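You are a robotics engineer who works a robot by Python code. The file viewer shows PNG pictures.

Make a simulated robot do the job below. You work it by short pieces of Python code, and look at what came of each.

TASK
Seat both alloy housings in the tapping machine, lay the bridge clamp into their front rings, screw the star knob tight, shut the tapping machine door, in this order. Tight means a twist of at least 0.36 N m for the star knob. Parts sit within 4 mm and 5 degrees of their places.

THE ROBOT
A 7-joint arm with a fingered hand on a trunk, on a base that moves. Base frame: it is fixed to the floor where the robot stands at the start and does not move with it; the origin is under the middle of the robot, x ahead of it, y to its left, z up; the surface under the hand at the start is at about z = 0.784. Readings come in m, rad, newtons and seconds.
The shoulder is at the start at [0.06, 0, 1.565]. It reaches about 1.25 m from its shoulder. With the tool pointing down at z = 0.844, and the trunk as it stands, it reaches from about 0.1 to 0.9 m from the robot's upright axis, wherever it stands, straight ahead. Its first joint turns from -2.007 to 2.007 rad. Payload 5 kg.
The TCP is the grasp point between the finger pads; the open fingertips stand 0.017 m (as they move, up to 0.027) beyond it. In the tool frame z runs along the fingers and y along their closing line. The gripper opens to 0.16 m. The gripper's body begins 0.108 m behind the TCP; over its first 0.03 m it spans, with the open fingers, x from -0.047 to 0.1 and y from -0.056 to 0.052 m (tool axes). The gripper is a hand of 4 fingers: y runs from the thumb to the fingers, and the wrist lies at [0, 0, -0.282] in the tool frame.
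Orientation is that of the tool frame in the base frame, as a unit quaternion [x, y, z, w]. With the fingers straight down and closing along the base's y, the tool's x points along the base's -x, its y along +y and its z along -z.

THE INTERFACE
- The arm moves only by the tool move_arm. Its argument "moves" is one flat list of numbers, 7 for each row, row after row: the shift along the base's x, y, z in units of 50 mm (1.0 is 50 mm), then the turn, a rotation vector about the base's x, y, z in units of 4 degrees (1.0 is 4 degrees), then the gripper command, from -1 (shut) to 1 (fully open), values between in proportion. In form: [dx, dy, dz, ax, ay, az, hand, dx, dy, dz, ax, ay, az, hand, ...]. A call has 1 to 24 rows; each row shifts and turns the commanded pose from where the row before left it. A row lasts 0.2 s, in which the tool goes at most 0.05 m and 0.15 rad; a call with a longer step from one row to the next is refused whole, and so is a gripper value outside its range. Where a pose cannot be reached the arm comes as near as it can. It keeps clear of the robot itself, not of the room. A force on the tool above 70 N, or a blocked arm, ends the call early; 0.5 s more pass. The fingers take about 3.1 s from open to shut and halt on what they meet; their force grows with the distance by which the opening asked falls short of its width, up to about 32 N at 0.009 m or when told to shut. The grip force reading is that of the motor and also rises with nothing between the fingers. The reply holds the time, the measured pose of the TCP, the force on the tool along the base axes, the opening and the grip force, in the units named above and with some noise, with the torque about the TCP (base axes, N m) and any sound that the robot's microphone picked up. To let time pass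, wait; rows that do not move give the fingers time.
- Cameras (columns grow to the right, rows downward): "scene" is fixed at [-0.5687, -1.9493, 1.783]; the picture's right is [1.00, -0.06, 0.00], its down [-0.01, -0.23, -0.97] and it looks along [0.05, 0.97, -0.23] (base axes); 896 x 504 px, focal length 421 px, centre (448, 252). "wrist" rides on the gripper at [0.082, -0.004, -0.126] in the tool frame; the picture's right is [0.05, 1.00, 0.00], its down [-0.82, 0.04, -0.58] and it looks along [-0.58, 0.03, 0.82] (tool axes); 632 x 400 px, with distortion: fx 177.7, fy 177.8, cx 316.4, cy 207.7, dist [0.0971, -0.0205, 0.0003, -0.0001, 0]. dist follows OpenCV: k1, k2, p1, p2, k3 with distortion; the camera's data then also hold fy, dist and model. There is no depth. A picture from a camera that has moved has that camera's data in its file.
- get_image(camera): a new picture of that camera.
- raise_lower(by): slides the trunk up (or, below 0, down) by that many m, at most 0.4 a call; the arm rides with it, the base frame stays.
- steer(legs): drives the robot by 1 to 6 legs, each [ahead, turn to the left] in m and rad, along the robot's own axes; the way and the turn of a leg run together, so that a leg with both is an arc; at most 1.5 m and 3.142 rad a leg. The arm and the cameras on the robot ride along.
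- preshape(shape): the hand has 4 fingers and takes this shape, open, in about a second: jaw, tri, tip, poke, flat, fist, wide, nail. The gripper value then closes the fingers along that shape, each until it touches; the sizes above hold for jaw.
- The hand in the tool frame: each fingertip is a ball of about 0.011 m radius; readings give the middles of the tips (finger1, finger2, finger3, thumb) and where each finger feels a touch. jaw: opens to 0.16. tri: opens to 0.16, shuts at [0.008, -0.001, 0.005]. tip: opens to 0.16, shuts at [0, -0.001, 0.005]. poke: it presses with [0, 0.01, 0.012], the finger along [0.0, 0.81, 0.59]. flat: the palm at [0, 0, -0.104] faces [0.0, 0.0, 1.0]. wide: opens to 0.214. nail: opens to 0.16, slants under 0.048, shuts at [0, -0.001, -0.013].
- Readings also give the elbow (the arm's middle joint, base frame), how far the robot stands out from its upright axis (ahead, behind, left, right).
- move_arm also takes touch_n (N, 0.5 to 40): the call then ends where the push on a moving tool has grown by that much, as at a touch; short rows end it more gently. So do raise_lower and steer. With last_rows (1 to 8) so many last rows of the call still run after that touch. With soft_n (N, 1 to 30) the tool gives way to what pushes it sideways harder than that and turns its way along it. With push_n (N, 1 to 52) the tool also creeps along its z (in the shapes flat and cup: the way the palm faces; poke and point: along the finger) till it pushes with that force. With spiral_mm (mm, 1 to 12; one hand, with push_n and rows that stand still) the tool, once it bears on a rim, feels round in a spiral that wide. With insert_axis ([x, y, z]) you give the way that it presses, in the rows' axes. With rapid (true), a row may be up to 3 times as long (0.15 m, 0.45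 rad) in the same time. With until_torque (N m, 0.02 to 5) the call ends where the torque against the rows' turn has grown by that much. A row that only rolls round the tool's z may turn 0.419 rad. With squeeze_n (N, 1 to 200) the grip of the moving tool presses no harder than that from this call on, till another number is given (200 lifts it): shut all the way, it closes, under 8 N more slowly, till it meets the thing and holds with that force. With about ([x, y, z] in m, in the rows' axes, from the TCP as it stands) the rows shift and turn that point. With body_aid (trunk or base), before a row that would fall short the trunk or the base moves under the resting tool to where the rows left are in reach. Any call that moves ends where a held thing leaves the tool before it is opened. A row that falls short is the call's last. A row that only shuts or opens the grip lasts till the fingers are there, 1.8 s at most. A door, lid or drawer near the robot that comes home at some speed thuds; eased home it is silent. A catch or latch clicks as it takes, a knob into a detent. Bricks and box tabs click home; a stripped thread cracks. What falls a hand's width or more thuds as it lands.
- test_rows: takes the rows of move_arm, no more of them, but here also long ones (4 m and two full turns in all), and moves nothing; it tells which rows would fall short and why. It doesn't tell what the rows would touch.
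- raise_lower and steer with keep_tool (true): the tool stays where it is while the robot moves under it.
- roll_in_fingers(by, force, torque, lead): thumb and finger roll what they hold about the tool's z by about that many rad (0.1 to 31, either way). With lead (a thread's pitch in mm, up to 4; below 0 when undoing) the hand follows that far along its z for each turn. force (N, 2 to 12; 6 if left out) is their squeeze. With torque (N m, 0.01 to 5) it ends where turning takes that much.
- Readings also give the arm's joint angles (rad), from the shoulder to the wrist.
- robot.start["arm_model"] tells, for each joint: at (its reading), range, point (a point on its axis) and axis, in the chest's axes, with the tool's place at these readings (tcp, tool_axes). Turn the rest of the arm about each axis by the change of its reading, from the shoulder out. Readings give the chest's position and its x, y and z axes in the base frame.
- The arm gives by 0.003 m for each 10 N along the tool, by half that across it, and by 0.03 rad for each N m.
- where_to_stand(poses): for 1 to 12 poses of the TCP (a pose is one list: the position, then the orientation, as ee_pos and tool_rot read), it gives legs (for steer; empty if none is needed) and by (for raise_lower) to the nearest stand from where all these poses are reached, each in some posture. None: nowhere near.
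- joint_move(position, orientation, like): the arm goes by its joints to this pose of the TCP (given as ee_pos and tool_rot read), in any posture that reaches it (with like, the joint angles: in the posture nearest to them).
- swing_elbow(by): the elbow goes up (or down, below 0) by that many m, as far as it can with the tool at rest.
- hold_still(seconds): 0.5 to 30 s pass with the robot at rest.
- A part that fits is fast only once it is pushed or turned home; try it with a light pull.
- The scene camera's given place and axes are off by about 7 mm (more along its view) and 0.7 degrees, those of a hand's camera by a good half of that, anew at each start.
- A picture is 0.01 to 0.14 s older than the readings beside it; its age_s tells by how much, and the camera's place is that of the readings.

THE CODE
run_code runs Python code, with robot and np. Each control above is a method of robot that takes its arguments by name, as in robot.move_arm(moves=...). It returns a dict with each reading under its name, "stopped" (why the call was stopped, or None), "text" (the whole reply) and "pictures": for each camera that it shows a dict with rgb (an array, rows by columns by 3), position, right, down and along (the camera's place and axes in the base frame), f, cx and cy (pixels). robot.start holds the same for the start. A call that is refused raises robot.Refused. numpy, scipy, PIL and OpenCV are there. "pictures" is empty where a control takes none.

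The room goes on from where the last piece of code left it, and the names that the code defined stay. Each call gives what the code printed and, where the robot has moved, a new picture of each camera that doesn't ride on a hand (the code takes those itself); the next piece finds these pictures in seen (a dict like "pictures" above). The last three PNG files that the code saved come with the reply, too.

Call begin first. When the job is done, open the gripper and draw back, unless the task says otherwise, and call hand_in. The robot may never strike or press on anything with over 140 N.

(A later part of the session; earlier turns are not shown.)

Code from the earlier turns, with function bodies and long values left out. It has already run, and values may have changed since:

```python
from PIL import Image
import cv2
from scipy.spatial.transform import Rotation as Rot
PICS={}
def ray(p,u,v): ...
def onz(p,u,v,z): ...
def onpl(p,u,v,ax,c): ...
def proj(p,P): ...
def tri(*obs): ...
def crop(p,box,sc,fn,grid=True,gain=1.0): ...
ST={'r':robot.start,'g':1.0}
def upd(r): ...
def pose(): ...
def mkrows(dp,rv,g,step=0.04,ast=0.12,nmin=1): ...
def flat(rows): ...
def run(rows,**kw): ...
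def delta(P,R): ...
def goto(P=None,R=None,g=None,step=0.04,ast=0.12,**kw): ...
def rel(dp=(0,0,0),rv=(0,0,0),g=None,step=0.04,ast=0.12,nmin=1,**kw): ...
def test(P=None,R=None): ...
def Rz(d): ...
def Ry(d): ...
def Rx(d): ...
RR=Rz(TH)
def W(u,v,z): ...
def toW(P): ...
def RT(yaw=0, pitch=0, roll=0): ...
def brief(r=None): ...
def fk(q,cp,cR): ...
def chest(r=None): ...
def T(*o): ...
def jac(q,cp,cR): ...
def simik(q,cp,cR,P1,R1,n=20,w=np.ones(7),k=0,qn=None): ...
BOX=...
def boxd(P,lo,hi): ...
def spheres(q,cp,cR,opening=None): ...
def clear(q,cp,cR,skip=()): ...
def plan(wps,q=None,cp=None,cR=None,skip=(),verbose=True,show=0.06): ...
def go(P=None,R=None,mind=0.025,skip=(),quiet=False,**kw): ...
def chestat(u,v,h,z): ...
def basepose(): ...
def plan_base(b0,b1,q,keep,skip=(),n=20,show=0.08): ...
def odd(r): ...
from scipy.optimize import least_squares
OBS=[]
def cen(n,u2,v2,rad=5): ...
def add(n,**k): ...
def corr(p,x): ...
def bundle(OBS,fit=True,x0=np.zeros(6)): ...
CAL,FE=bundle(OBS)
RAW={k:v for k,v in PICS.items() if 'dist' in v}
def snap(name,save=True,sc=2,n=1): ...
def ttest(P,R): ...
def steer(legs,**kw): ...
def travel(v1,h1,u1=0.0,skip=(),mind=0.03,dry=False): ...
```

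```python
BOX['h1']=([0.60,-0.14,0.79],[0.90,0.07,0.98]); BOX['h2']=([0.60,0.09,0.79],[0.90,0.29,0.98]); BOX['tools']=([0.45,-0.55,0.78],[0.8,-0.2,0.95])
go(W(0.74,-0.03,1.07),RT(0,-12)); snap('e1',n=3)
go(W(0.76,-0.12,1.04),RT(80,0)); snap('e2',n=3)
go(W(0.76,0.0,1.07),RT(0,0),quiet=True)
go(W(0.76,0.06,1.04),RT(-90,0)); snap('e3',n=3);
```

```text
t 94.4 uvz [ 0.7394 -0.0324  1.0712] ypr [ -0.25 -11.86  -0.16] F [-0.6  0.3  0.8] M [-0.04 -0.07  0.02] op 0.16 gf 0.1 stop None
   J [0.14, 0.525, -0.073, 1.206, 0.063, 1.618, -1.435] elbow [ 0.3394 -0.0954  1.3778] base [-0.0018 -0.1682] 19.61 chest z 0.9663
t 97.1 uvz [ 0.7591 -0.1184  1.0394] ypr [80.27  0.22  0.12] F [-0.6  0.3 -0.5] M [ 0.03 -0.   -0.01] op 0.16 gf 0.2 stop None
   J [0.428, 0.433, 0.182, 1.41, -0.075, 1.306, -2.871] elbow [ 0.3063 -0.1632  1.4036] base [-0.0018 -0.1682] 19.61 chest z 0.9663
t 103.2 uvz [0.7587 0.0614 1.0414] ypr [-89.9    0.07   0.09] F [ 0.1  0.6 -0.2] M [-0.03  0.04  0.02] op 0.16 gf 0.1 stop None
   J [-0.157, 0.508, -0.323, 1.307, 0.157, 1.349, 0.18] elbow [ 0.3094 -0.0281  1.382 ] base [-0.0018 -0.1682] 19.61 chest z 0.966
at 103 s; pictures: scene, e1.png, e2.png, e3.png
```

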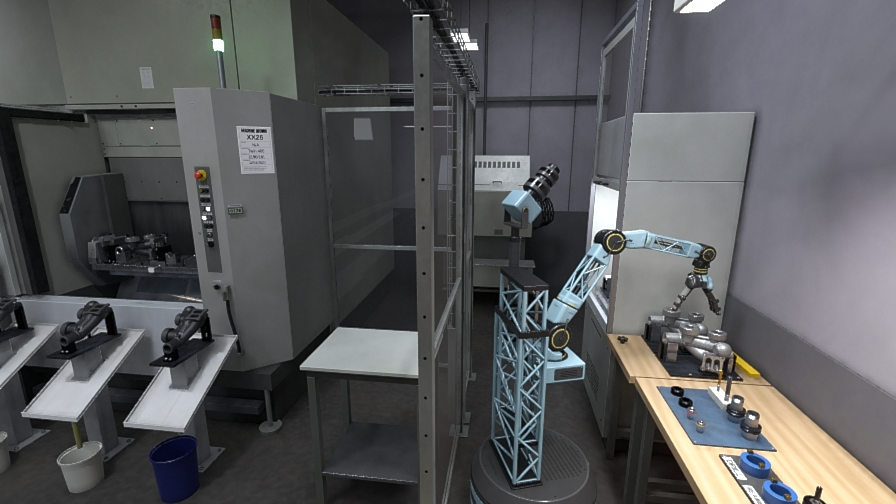

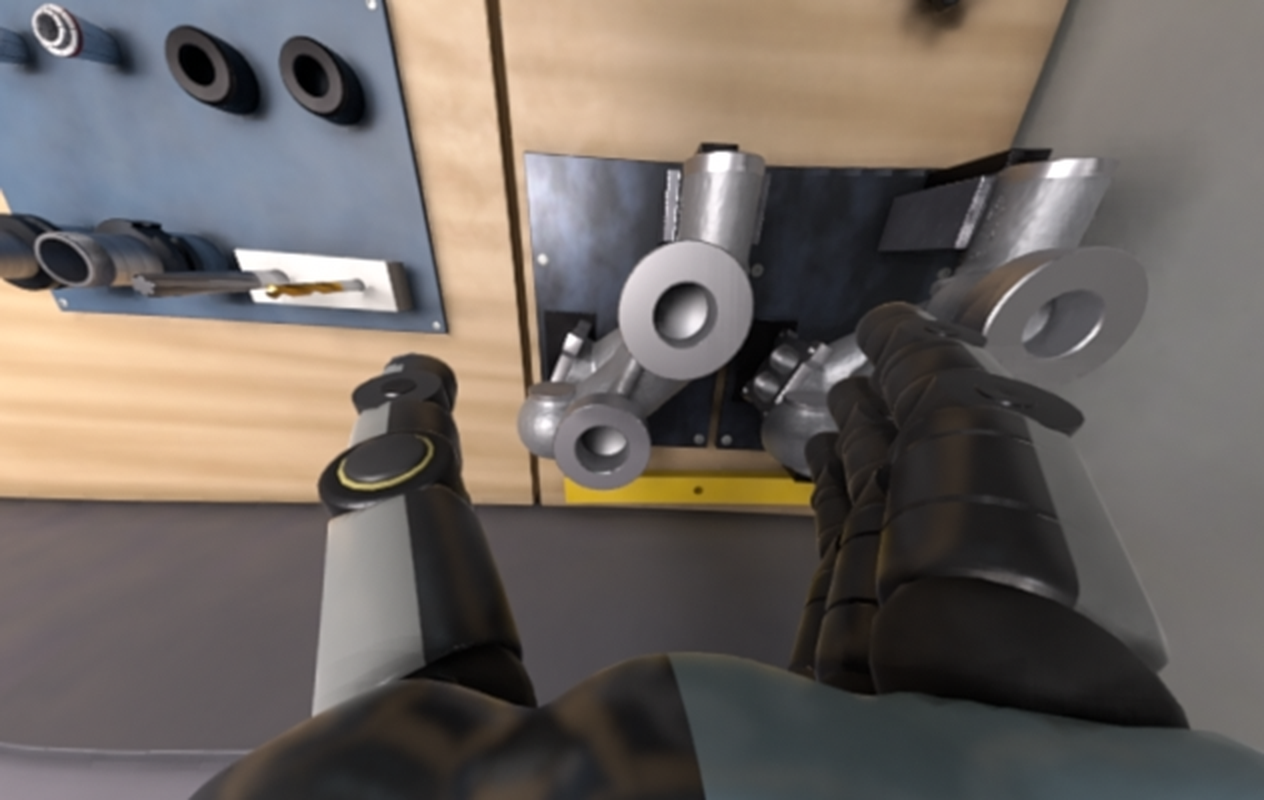

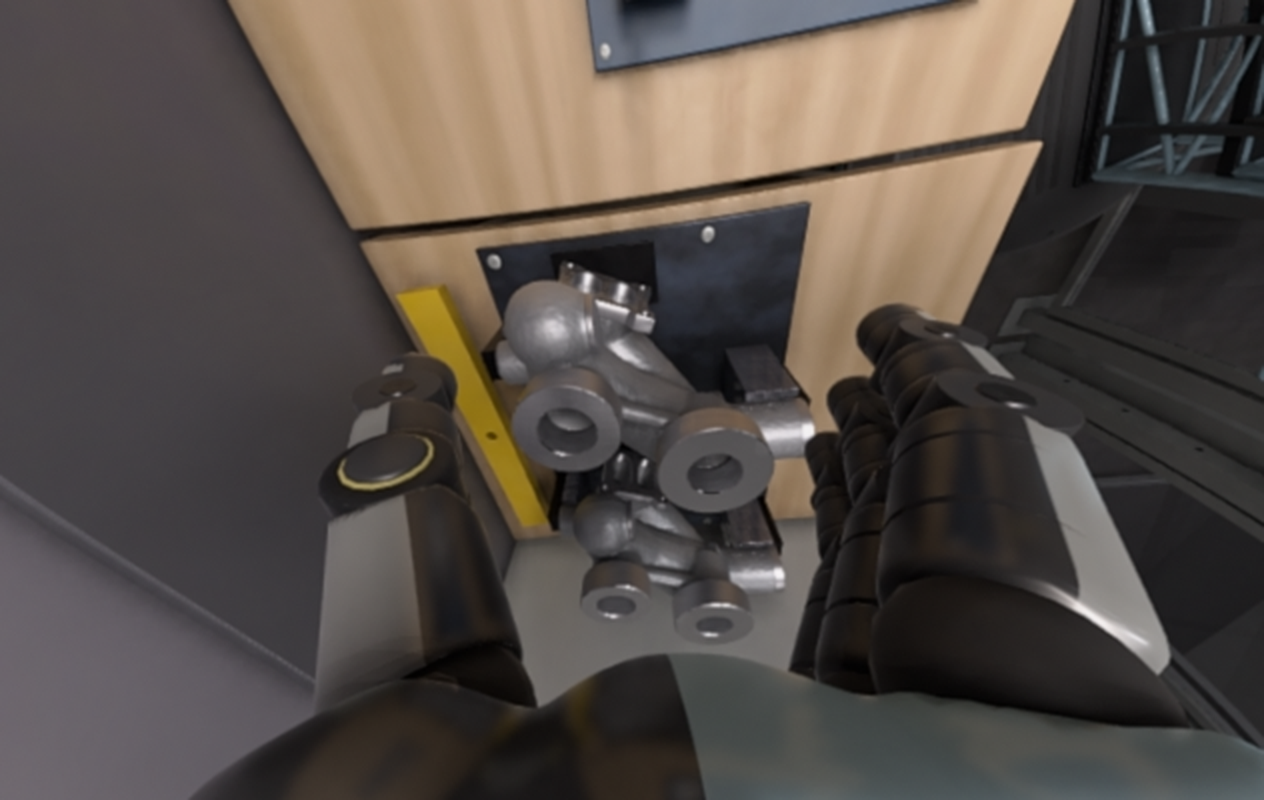

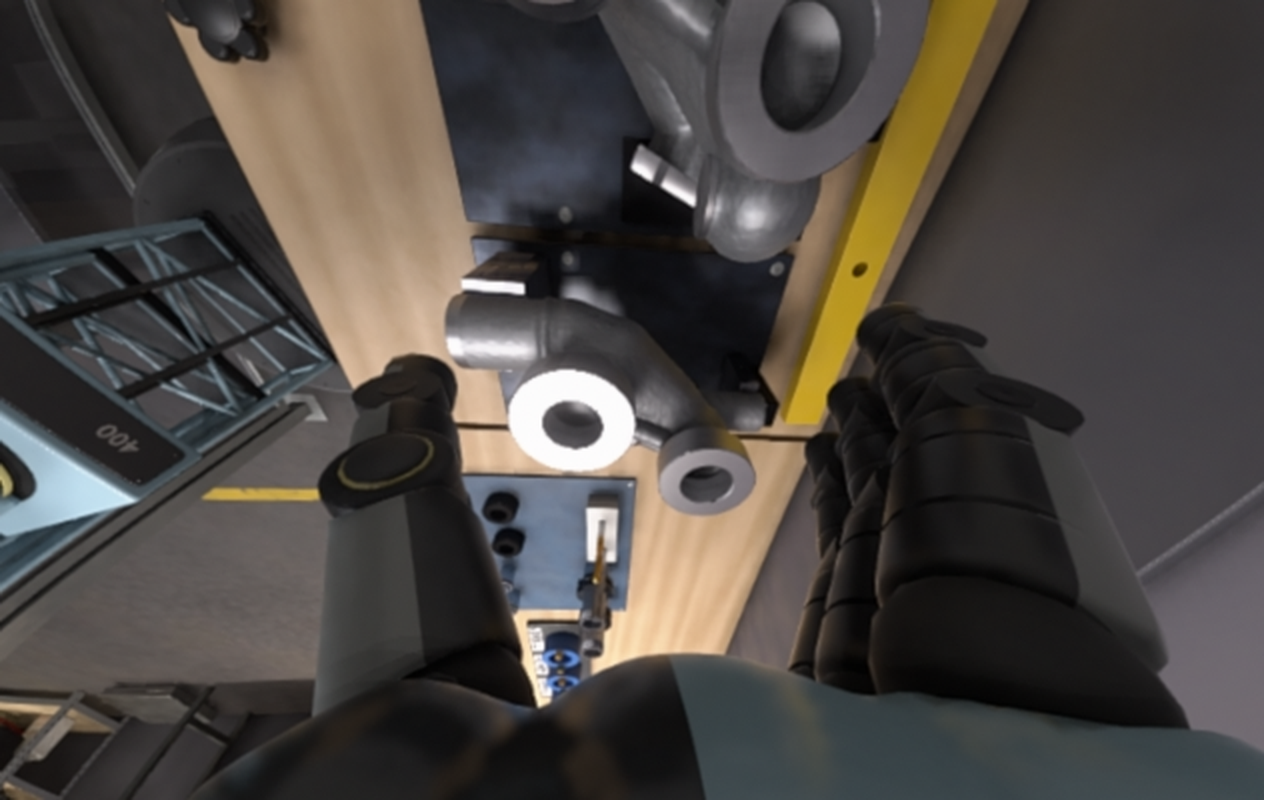

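```python
go(W(0.74,-0.05,1.07),RT(0,0),quiet=True)
w,q=plan([(W(0.72,-0.15,1.03),RT(65,0)),(W(0.72,-0.17,1.0),RT(65,35))])
crop(PICS['e2'],(220,100,430,330),5,'x1.png',gain=1.3)
crop(PICS['e3'],(205,110,410,270),6,'x2.png',gain=1.5)
crop(PICS['e1'],(240,60,420,260),6,'x3.png',gain=1.3)
```

```text
plan [ 0.72 -0.15  1.03] q [ 0.4   0.35  0.08  1.55 -0.03  1.24 -2.68] elb [ 0.27 -0.16  1.42] err 0.000 lim 0.32 {('fing', 'h1'): 0.032, ('thumb', 'h1'): 0.055}
 plan [ 0.72 -0.17  1.  ] q [ 0.99  0.35  0.46  1.78  0.54  0.97 -3.  ] elb [ 0.23 -0.26  1.42] err 0.000 lim 0.00 {('fing', 'h1'): -0.002, ('thumb', 'tools'): 0.024, ('thumb', 'h1'): 0.054}
at 106 s; pictures: scene, x1.png, x2.png, x3.png
```

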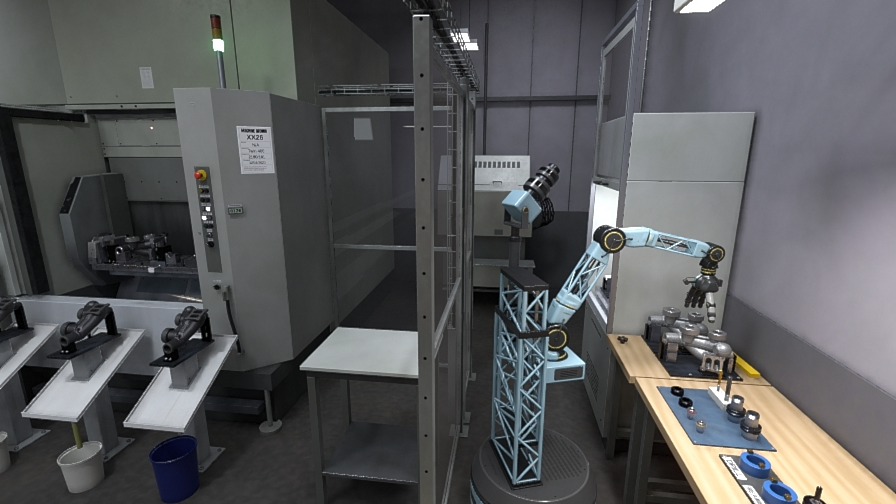

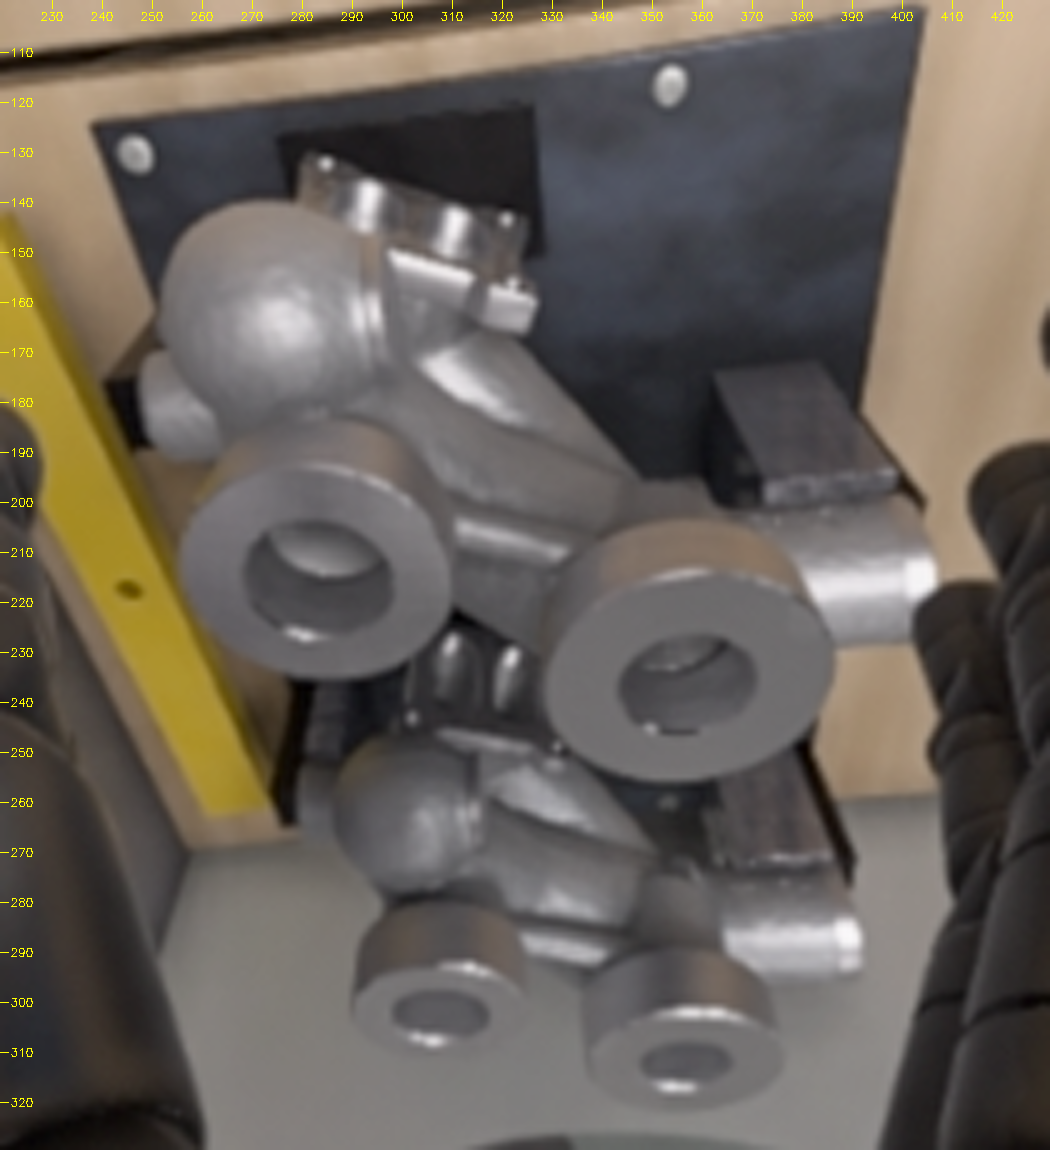

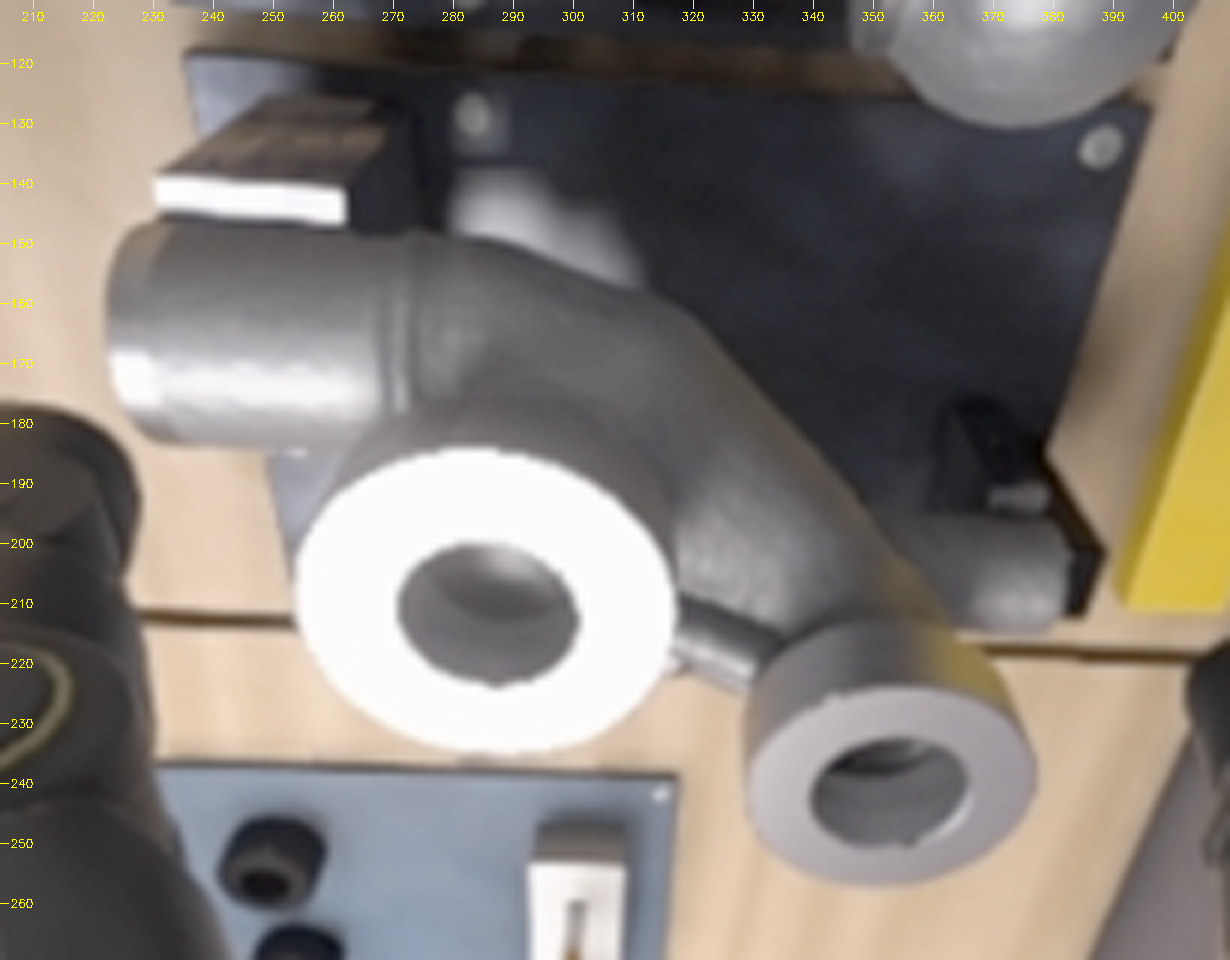

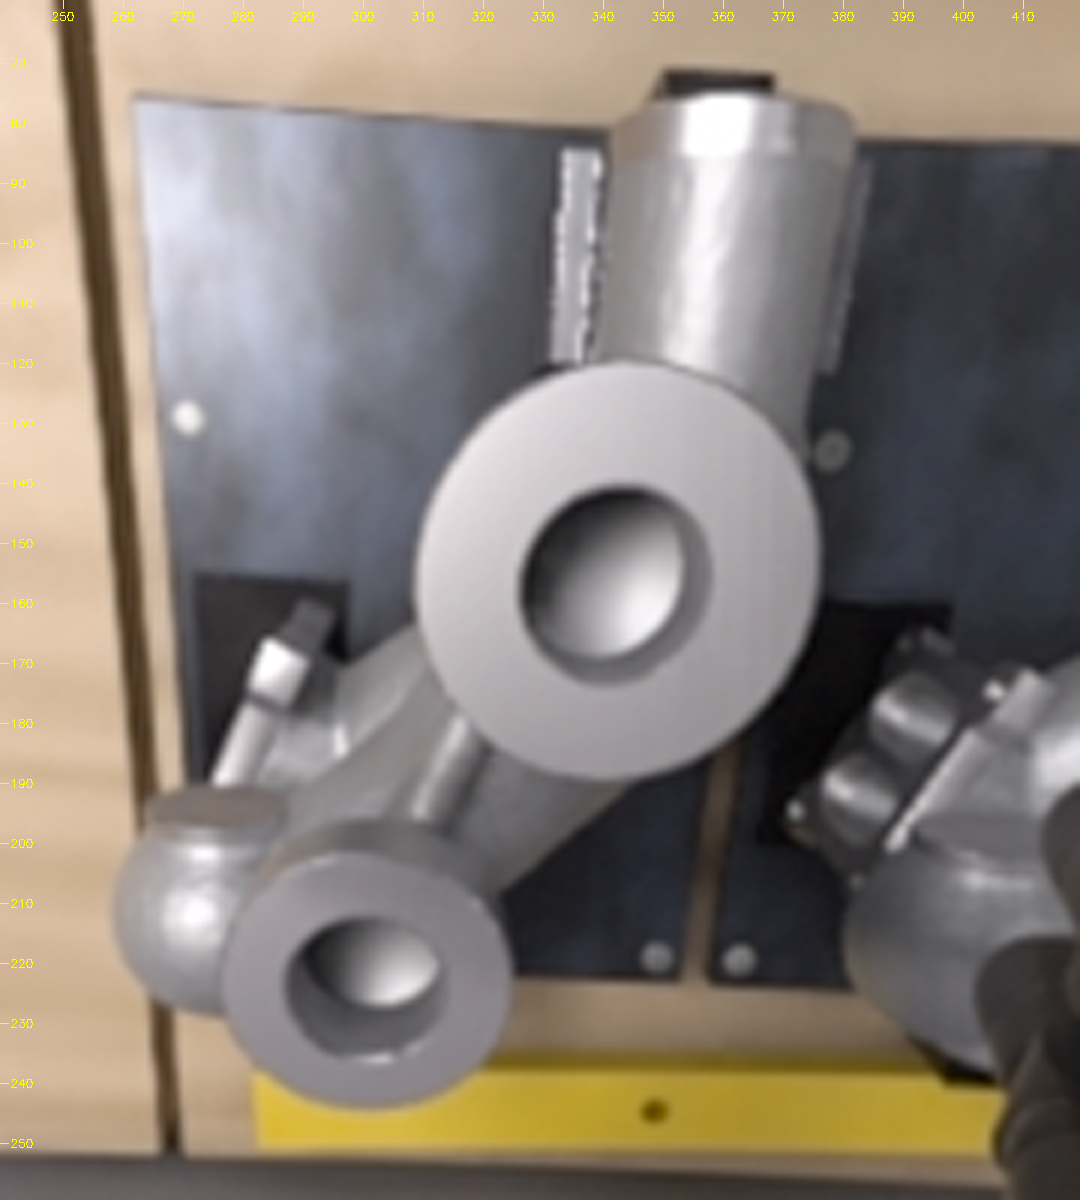

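```python
from scipy.ndimage import map_coordinates, gaussian_filter
def circ(c,r,n=60,nrm=None):
    a=np.linspace(0,2*np.pi,n,endpoint=False); L=np.c_[np.cos(a),np.sin(a),0*a]*r
    if nrm is not None: L=Rot.from_rotvec([nrm[0],nrm[1],0]).apply(L)
    return RR.apply(np.array(c)+L)
def fitring(names,c,r,ri=None,rng=2.5,tilt=False,fixr=False):
    x=np.r_[c,r,ri if ri else 0,0,0]; x00=x.copy()
    for it,rg in enumerate([rng,1.8,1.2]):
        D=[]
        for n in names:
            p=PICS[n]; g=gaussian_filter(p['rgb'].astype(float),(0.5,0.5,0))
            for k in ([3,4] if ri else [3]):
                uv=proj(p,circ(x[:3],x[k],60,x[5:7])); t=np.roll(uv,-1,0)-np.roll(uv,1,0); nn=np.c_[t[:,1],-t[:,0]]; nn/=np.linalg.norm(nn,axis=1)[:,None]
                s=np.arange(-rg-.5,rg+.51,0.1)
                for i in range(60):
                    if not(4<uv[i,0]<627 and 4<uv[i,1]<395): continue
                    q=uv[i]+s[:,None]*nn[i]; pr=np.stack([map_coordinates(g[...,ch],[q[:,1],q[:,0]],order=1) for ch in range(3)],1)
                    gr=np.linalg.norm(pr[10:]-pr[:-10],axis=1); j=gr.argmax()
                    if gr[j]>14 and 0<j<len(gr)-1: D.append((n,k,i,q[j+5],nn[i]))
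        def res(x):
            C={(n,k):proj(PICS[n],circ(x[:3],x[k],60,x[5:7])) for n in names for k in (3,4)}
            return np.r_[[(C[n,k][i]-q)@nn for n,k,i,q,nn in D],x[5:7]*(1 if tilt else 1e4),(x[3:5]-x00[3:5])*(1e5 if fixr else 1)]
        s=least_squares(res,x,loss='cauchy',f_scale=0.3,x_scale=1e-3); x=s.x
    print('ring',x[:3],'r',x[3:5],'tilt',np.round(np.degrees(x[5:7]),1),'n',len(D),'med res',np.round(np.median(np.abs(s.fun)),2)); return x
def t1(*o):
    X,e=tri(*[(PICS[n],u,v) for n,u,v in o]); return toW(X),e
print(t1(('e1',342,157),('e2',357,237),('e3',286,212)),t1(('e1',300.5,224.5),('e2',283,215),('e3',353,241.5)))
rf=fitring(['e1','e2','e3','a2','a3','a4','a5'],[0.711,-0.004,0.98],0.04,0.019)
rb=fitring(['e1','e2','e3','a2','a3','a5'],[0.811,-0.055,0.978],0.035,0.019)
print('ball',t1(('e1',275,211),('e2',274,163)))
print('rib',t1(('e1',315,187),('e2',321,207),('e3',324,216)))
print('flange corner',t1(('e1',286,170),('e2',322,161)))
print('rear stub end',t1(('e2',249,182),('e3',382,206)))
print('tube end',t1(('e2',406,215),('e3',223,165),('e1',361,75)))
print('clamp hole',t1(('e1',348.7,244.7),('e2',245.5,217.5),('e3',429.5,134.5)))
```

```text
(array([ 0.7167, -0.004 ,  0.9785]), array([0.0011, 0.0009, 0.0007])) (array([ 0.8173, -0.0568,  0.9773]), array([0.0012, 0.0006, 0.0007]))
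ring [ 0.7164 -0.0047  0.979 ] r [0.0421 0.0203] tilt [ 0. -0.] n 764 med res 0.41
ring [ 0.8162 -0.0566  0.9783] r [0.0363 0.0201] tilt [ 0. -0.] n 623 med res 0.37
ball (array([ 0.8265, -0.1082,  0.9167]), array([0.0007, 0.0007]))
rib (array([ 0.7691, -0.0372,  0.9407]), array([0.0006, 0.0036, 0.0031]))
flange corner (array([ 0.7568, -0.0909,  0.8859]), array([0.0002, 0.0002]))
rear stub end (array([ 0.8955, -0.0604,  0.8704]), array([0.0001, 0.0001]))
tube end (array([0.6147, 0.0239, 0.904 ]), array([0.0023, 0.0028, 0.0046]))
clamp hole (array([0.9668, 0.0633, 0.8111]), array([0.0016, 0.0007, 0.001 ]))
at 106 s; pictures: none, as the robot has not moved
```

```python
def overlay(name,items,box,sc,fn,gain=1.3):
    p=PICS[name]; crop(p,box,sc,fn,gain=gain); im=np.array(Image.open(fn))
    def px(P): return ((proj(p,P)-[box[0],box[1]]+.5)*sc)
    def poly(P,col,closed=True): cv2.polylines(im,[np.round(px(P)).astype(np.int32)],closed,col,1,cv2.LINE_AA)
    for it in items:
        if it[0]=='c': poly(circ(it[1],it[2]),(255,0,0))
        if it[0]=='s':
            c=W(*it[1]); d=c-p['position']; d/=np.linalg.norm(d); a=np.cross(d,[0,1,0.1]); a/=np.linalg.norm(a); b=np.cross(d,a); t=np.linspace(0,2*np.pi,40)[:,None]
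            poly(c+it[2]*(a*np.cos(t)+b*np.sin(t)),(0,255,0))
        if it[0]=='t':
            A,B=W(*it[1]),W(*it[2]); n=np.cross(B-A,A-p['position']); n/=np.linalg.norm(n); t=np.linspace(0,1,10)[:,None]
            for sg in (1,-1): poly(A+(B-A)*t+sg*n*it[3],(0,255,255),False)
        if it[0]=='p':
            for q in px(RR.apply(np.atleast_2d(it[1]))): cv2.drawMarker(im,tuple(np.round(q).astype(int).tolist()),(255,0,255),cv2.MARKER_CROSS,10,1)
        if it[0]=='l': poly(RR.apply(np.array(it[1])),(255,0,255))
    Image.fromarray(im).save(fn)
MOD=[('c',[.7164,-.0047,.979],.042),('c',[.7164,-.0047,.949],.042),('c',[.8162,-.0566,.979],.036),('c',[.8162,-.0566,.949],.036),
 ('t',[.615,.0235,.905],[.70,.0235,.905],.028),('t',[.70,.0235,.905],[.745,.005,.903],.028),('t',[.745,.005,.903],[.82,-.065,.905],.028),('s',[.8265,-.108,.9167],.034),
 ('t',[.74,-.02,.938],[.80,-.05,.938],.009),('t',[.83,-.058,.872],[.895,-.058,.872],.02),('t',[.73,-0.005,.89],[.79,-.08,.845],.025)]
overlay('e2',MOD,(220,100,430,280),5,'x1.png'); overlay('e3',MOD,(205,110,410,270),5,'x2.png',1.5); overlay('e1',MOD,(240,60,420,260),5,'x3.png')
```

```text
at 106 s; pictures: x1.png, x2.png, x3.png
```

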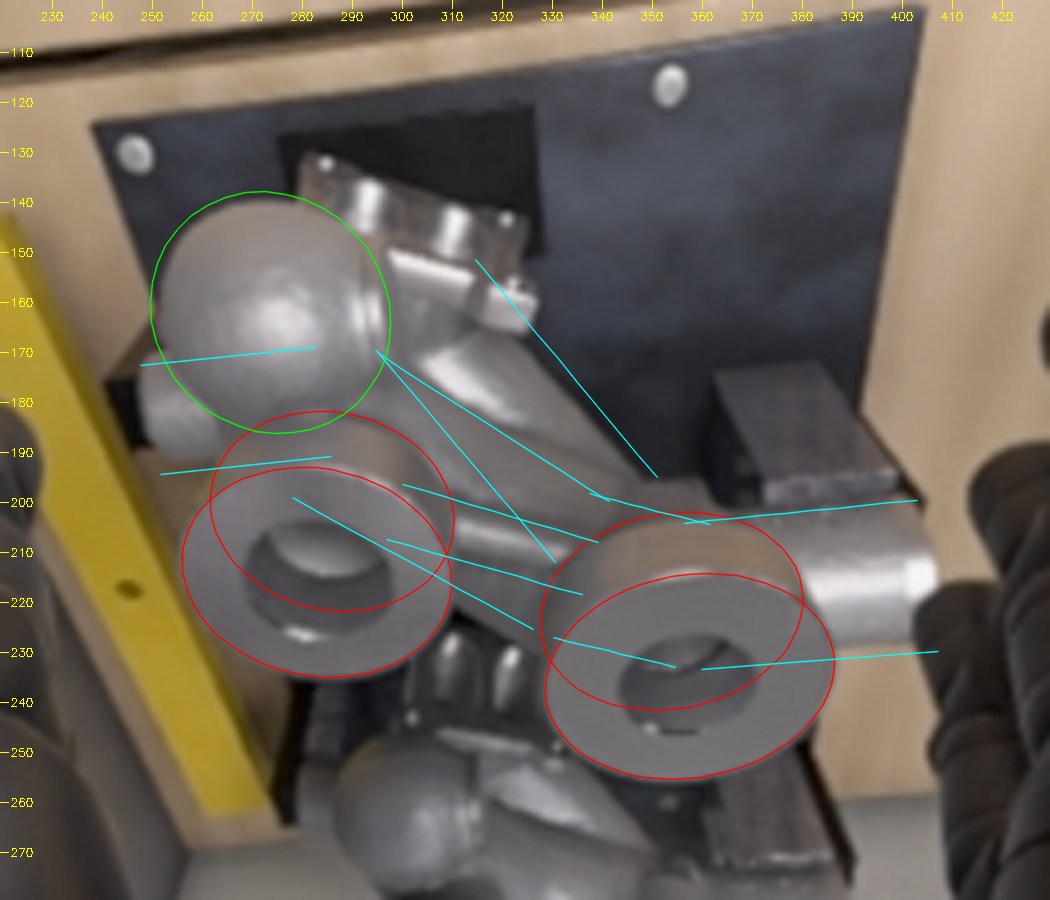

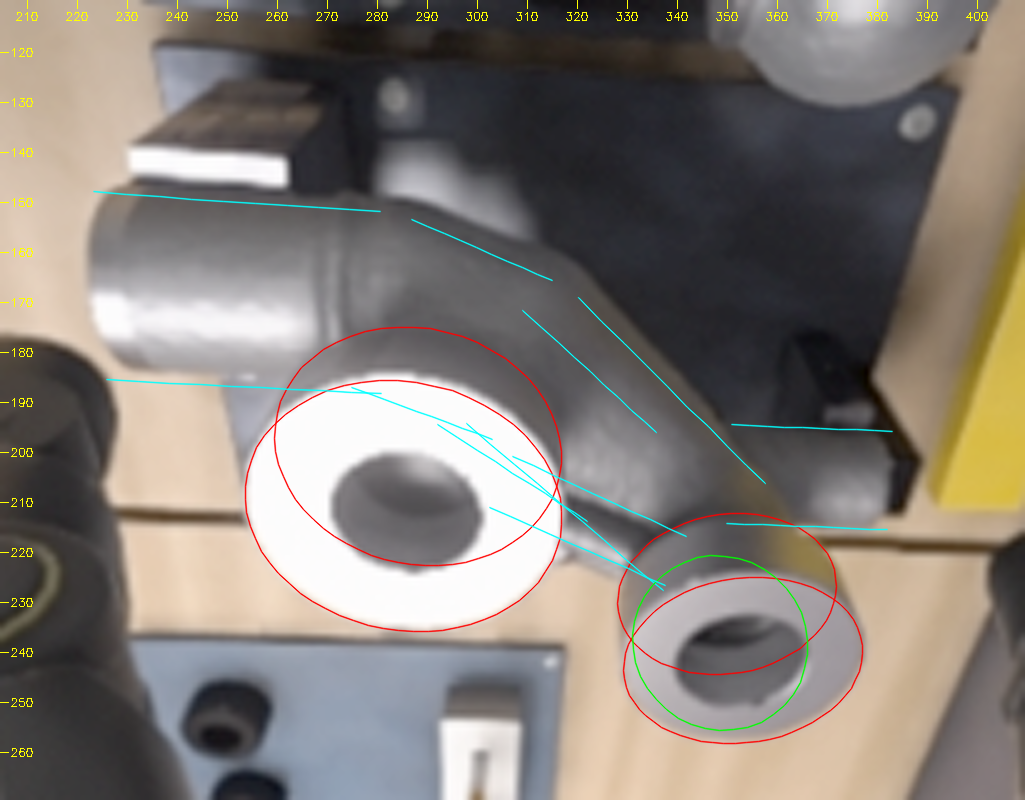

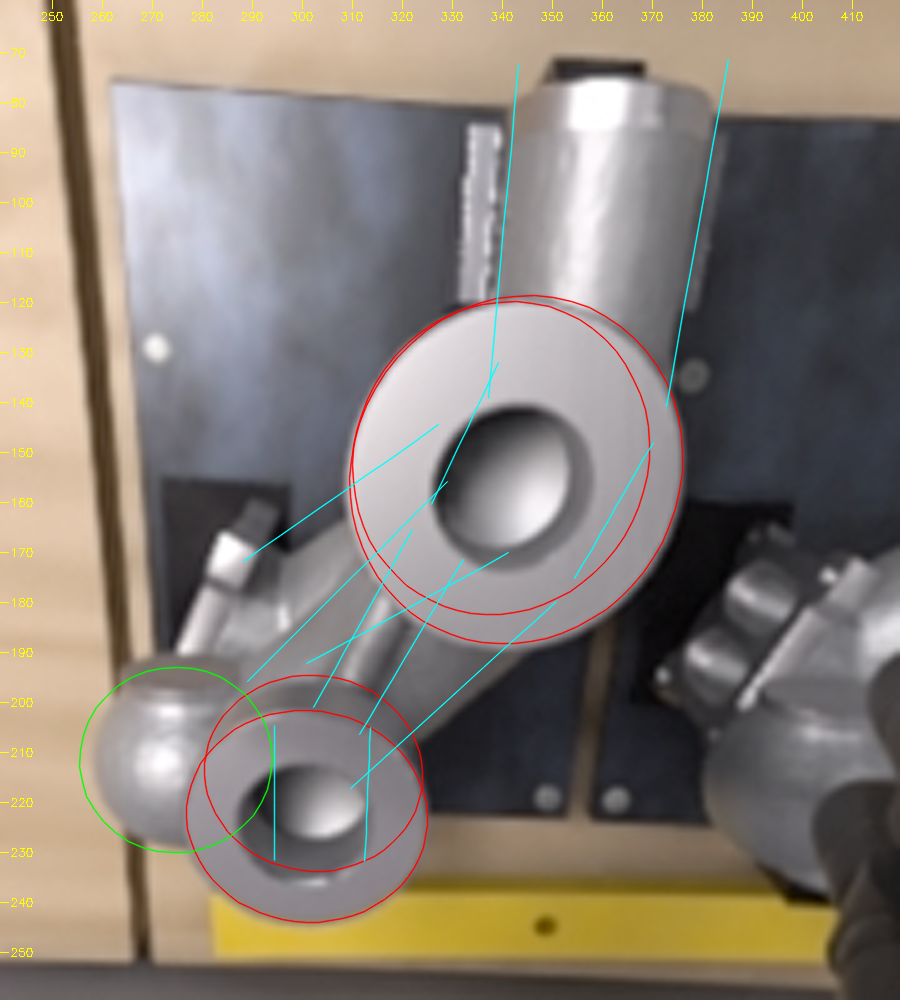

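```python
def gval(op): return float(np.clip(op/0.08-1,-1,1))
def grip(op=None,g=None,n=1,**kw):
    ST['g']=gval(op) if g is None else g
    r=run([[0,0,0,0,0,0,ST['g']]]*n,**kw); odd(r); return r
go(W(0.62,-0.2,1.12),RT(60,0),quiet=True)
ims=[]
for op in (0.11,0.06,0.02):
    r=grip(op,n=2); print(r['opening'],r['fingertips'])
    s=robot.get_image(camera='scene')['pictures']['scene']; c=proj(s,np.array(r['ee_pos']))[0].astype(int)
    ims.append(cv2.resize(s['rgb'][c[1]-50:c[1]+12,c[0]-28:c[0]+28],None,fx=8,fy=8,interpolation=cv2.INTER_CUBIC))
    if op==0.06: snap('f1')
print('px per m',np.linalg.norm(proj(s,np.array(r['ee_pos'])+[0,0,.1])-proj(s,np.array(r['ee_pos'])))*80)
Image.fromarray(np.hstack(ims)).save('x1.png')
```

```text
>> ['mean force: [-0.01, -0.08, -0.01]', "joints allow a turn about the tool's z of: [5.76, -0.175]"]
0.1092 [[0.0303, 0.0632, 0.007], [0.0003, 0.0645, 0.0067], [-0.0294, 0.0638, 0.0066], [-0.0002, -0.0668, 0.0056]]
   >> ['mean force: [0.16, 0.04, 0.02]', "joints allow a turn about the tool's z of: [5.76, -0.175]"]
0.0604 [[0.0305, 0.0412, 0.0069], [-0.0005, 0.0408, 0.0051], [-0.03, 0.0411, 0.0057], [0.0005, -0.0424, 0.004]]
   >> ['mean force: [-0.12, -0.05, -0.03]', "joints allow a turn about the tool's z of: [5.76, -0.175]"]
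0.0201 [[0.0304, 0.02, 0.0058], [-0.0003, 0.0195, 0.0062], [-0.0298, 0.0198, 0.0062], [0.0005, -0.0212, 0.0037]]
px per m 1798.810895986493
at 114 s; pictures: scene, f1.png, x1.png
```

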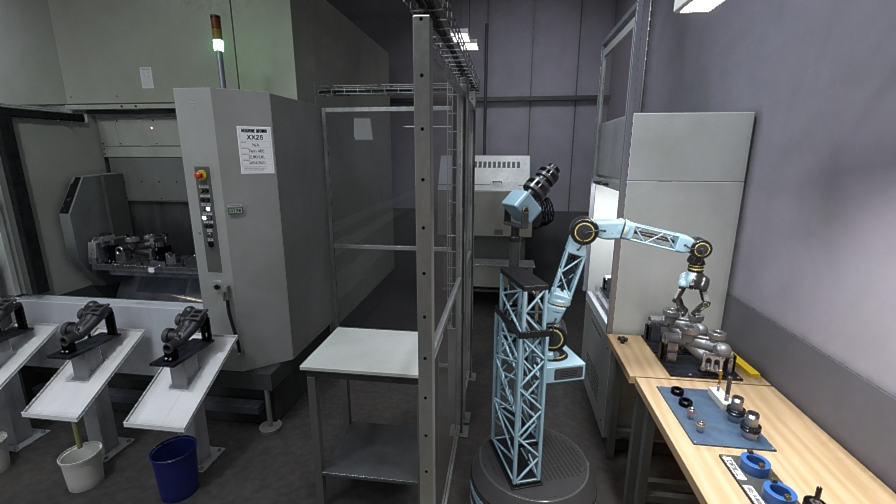

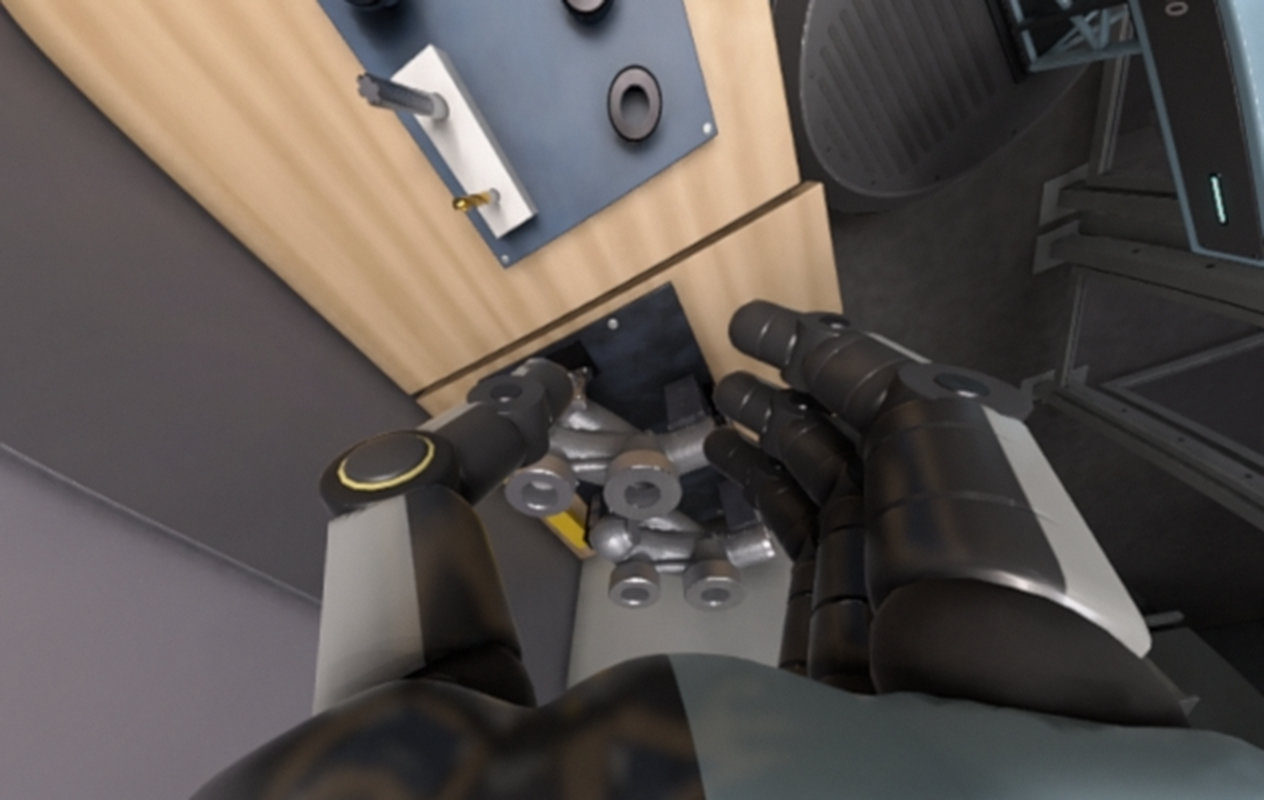

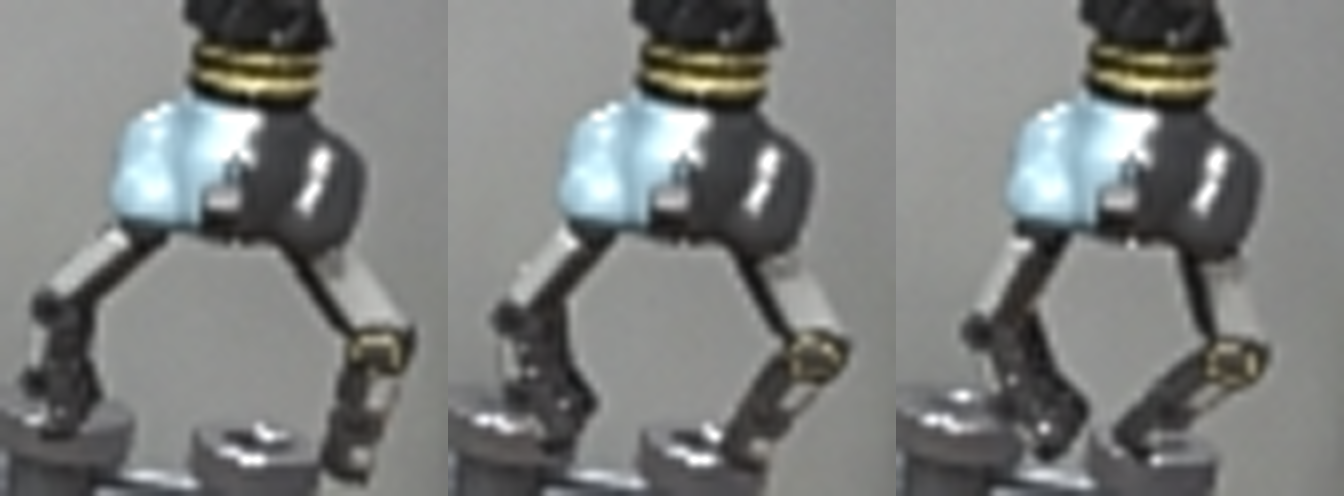

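```python
grip(0.16)
go(W(0.68,-0.14,1.03),RT(42,22),mind=0.015); snap('e4',n=3)
overlay('e4',MOD,(220,90,430,280),5,'x1.png'); crop(PICS['e4'],(220,90,430,280),5,'x2.png',gain=1.3)
```

```text
>> ['mean force: [-0.01, 0.02, 0.03]', "joints allow a turn about the tool's z of: [5.76, -0.175]"]
t 118.3 uvz [ 0.6809 -0.1385  1.0297] ypr [42.07 21.67 -0.35] F [0.2 0.4 0.9] M [0.02 0.04 0.01] op 0.1597 gf 0.0 stop None
   J [0.442, 0.145, -0.007, 1.88, 0.358, 0.885, -2.604] elbow [ 0.172  -0.1618  1.4562] base [-0.0018 -0.1681] 19.61 chest z 0.9667
at 118 s; pictures: scene, e4.png, x1.png, x2.png
```

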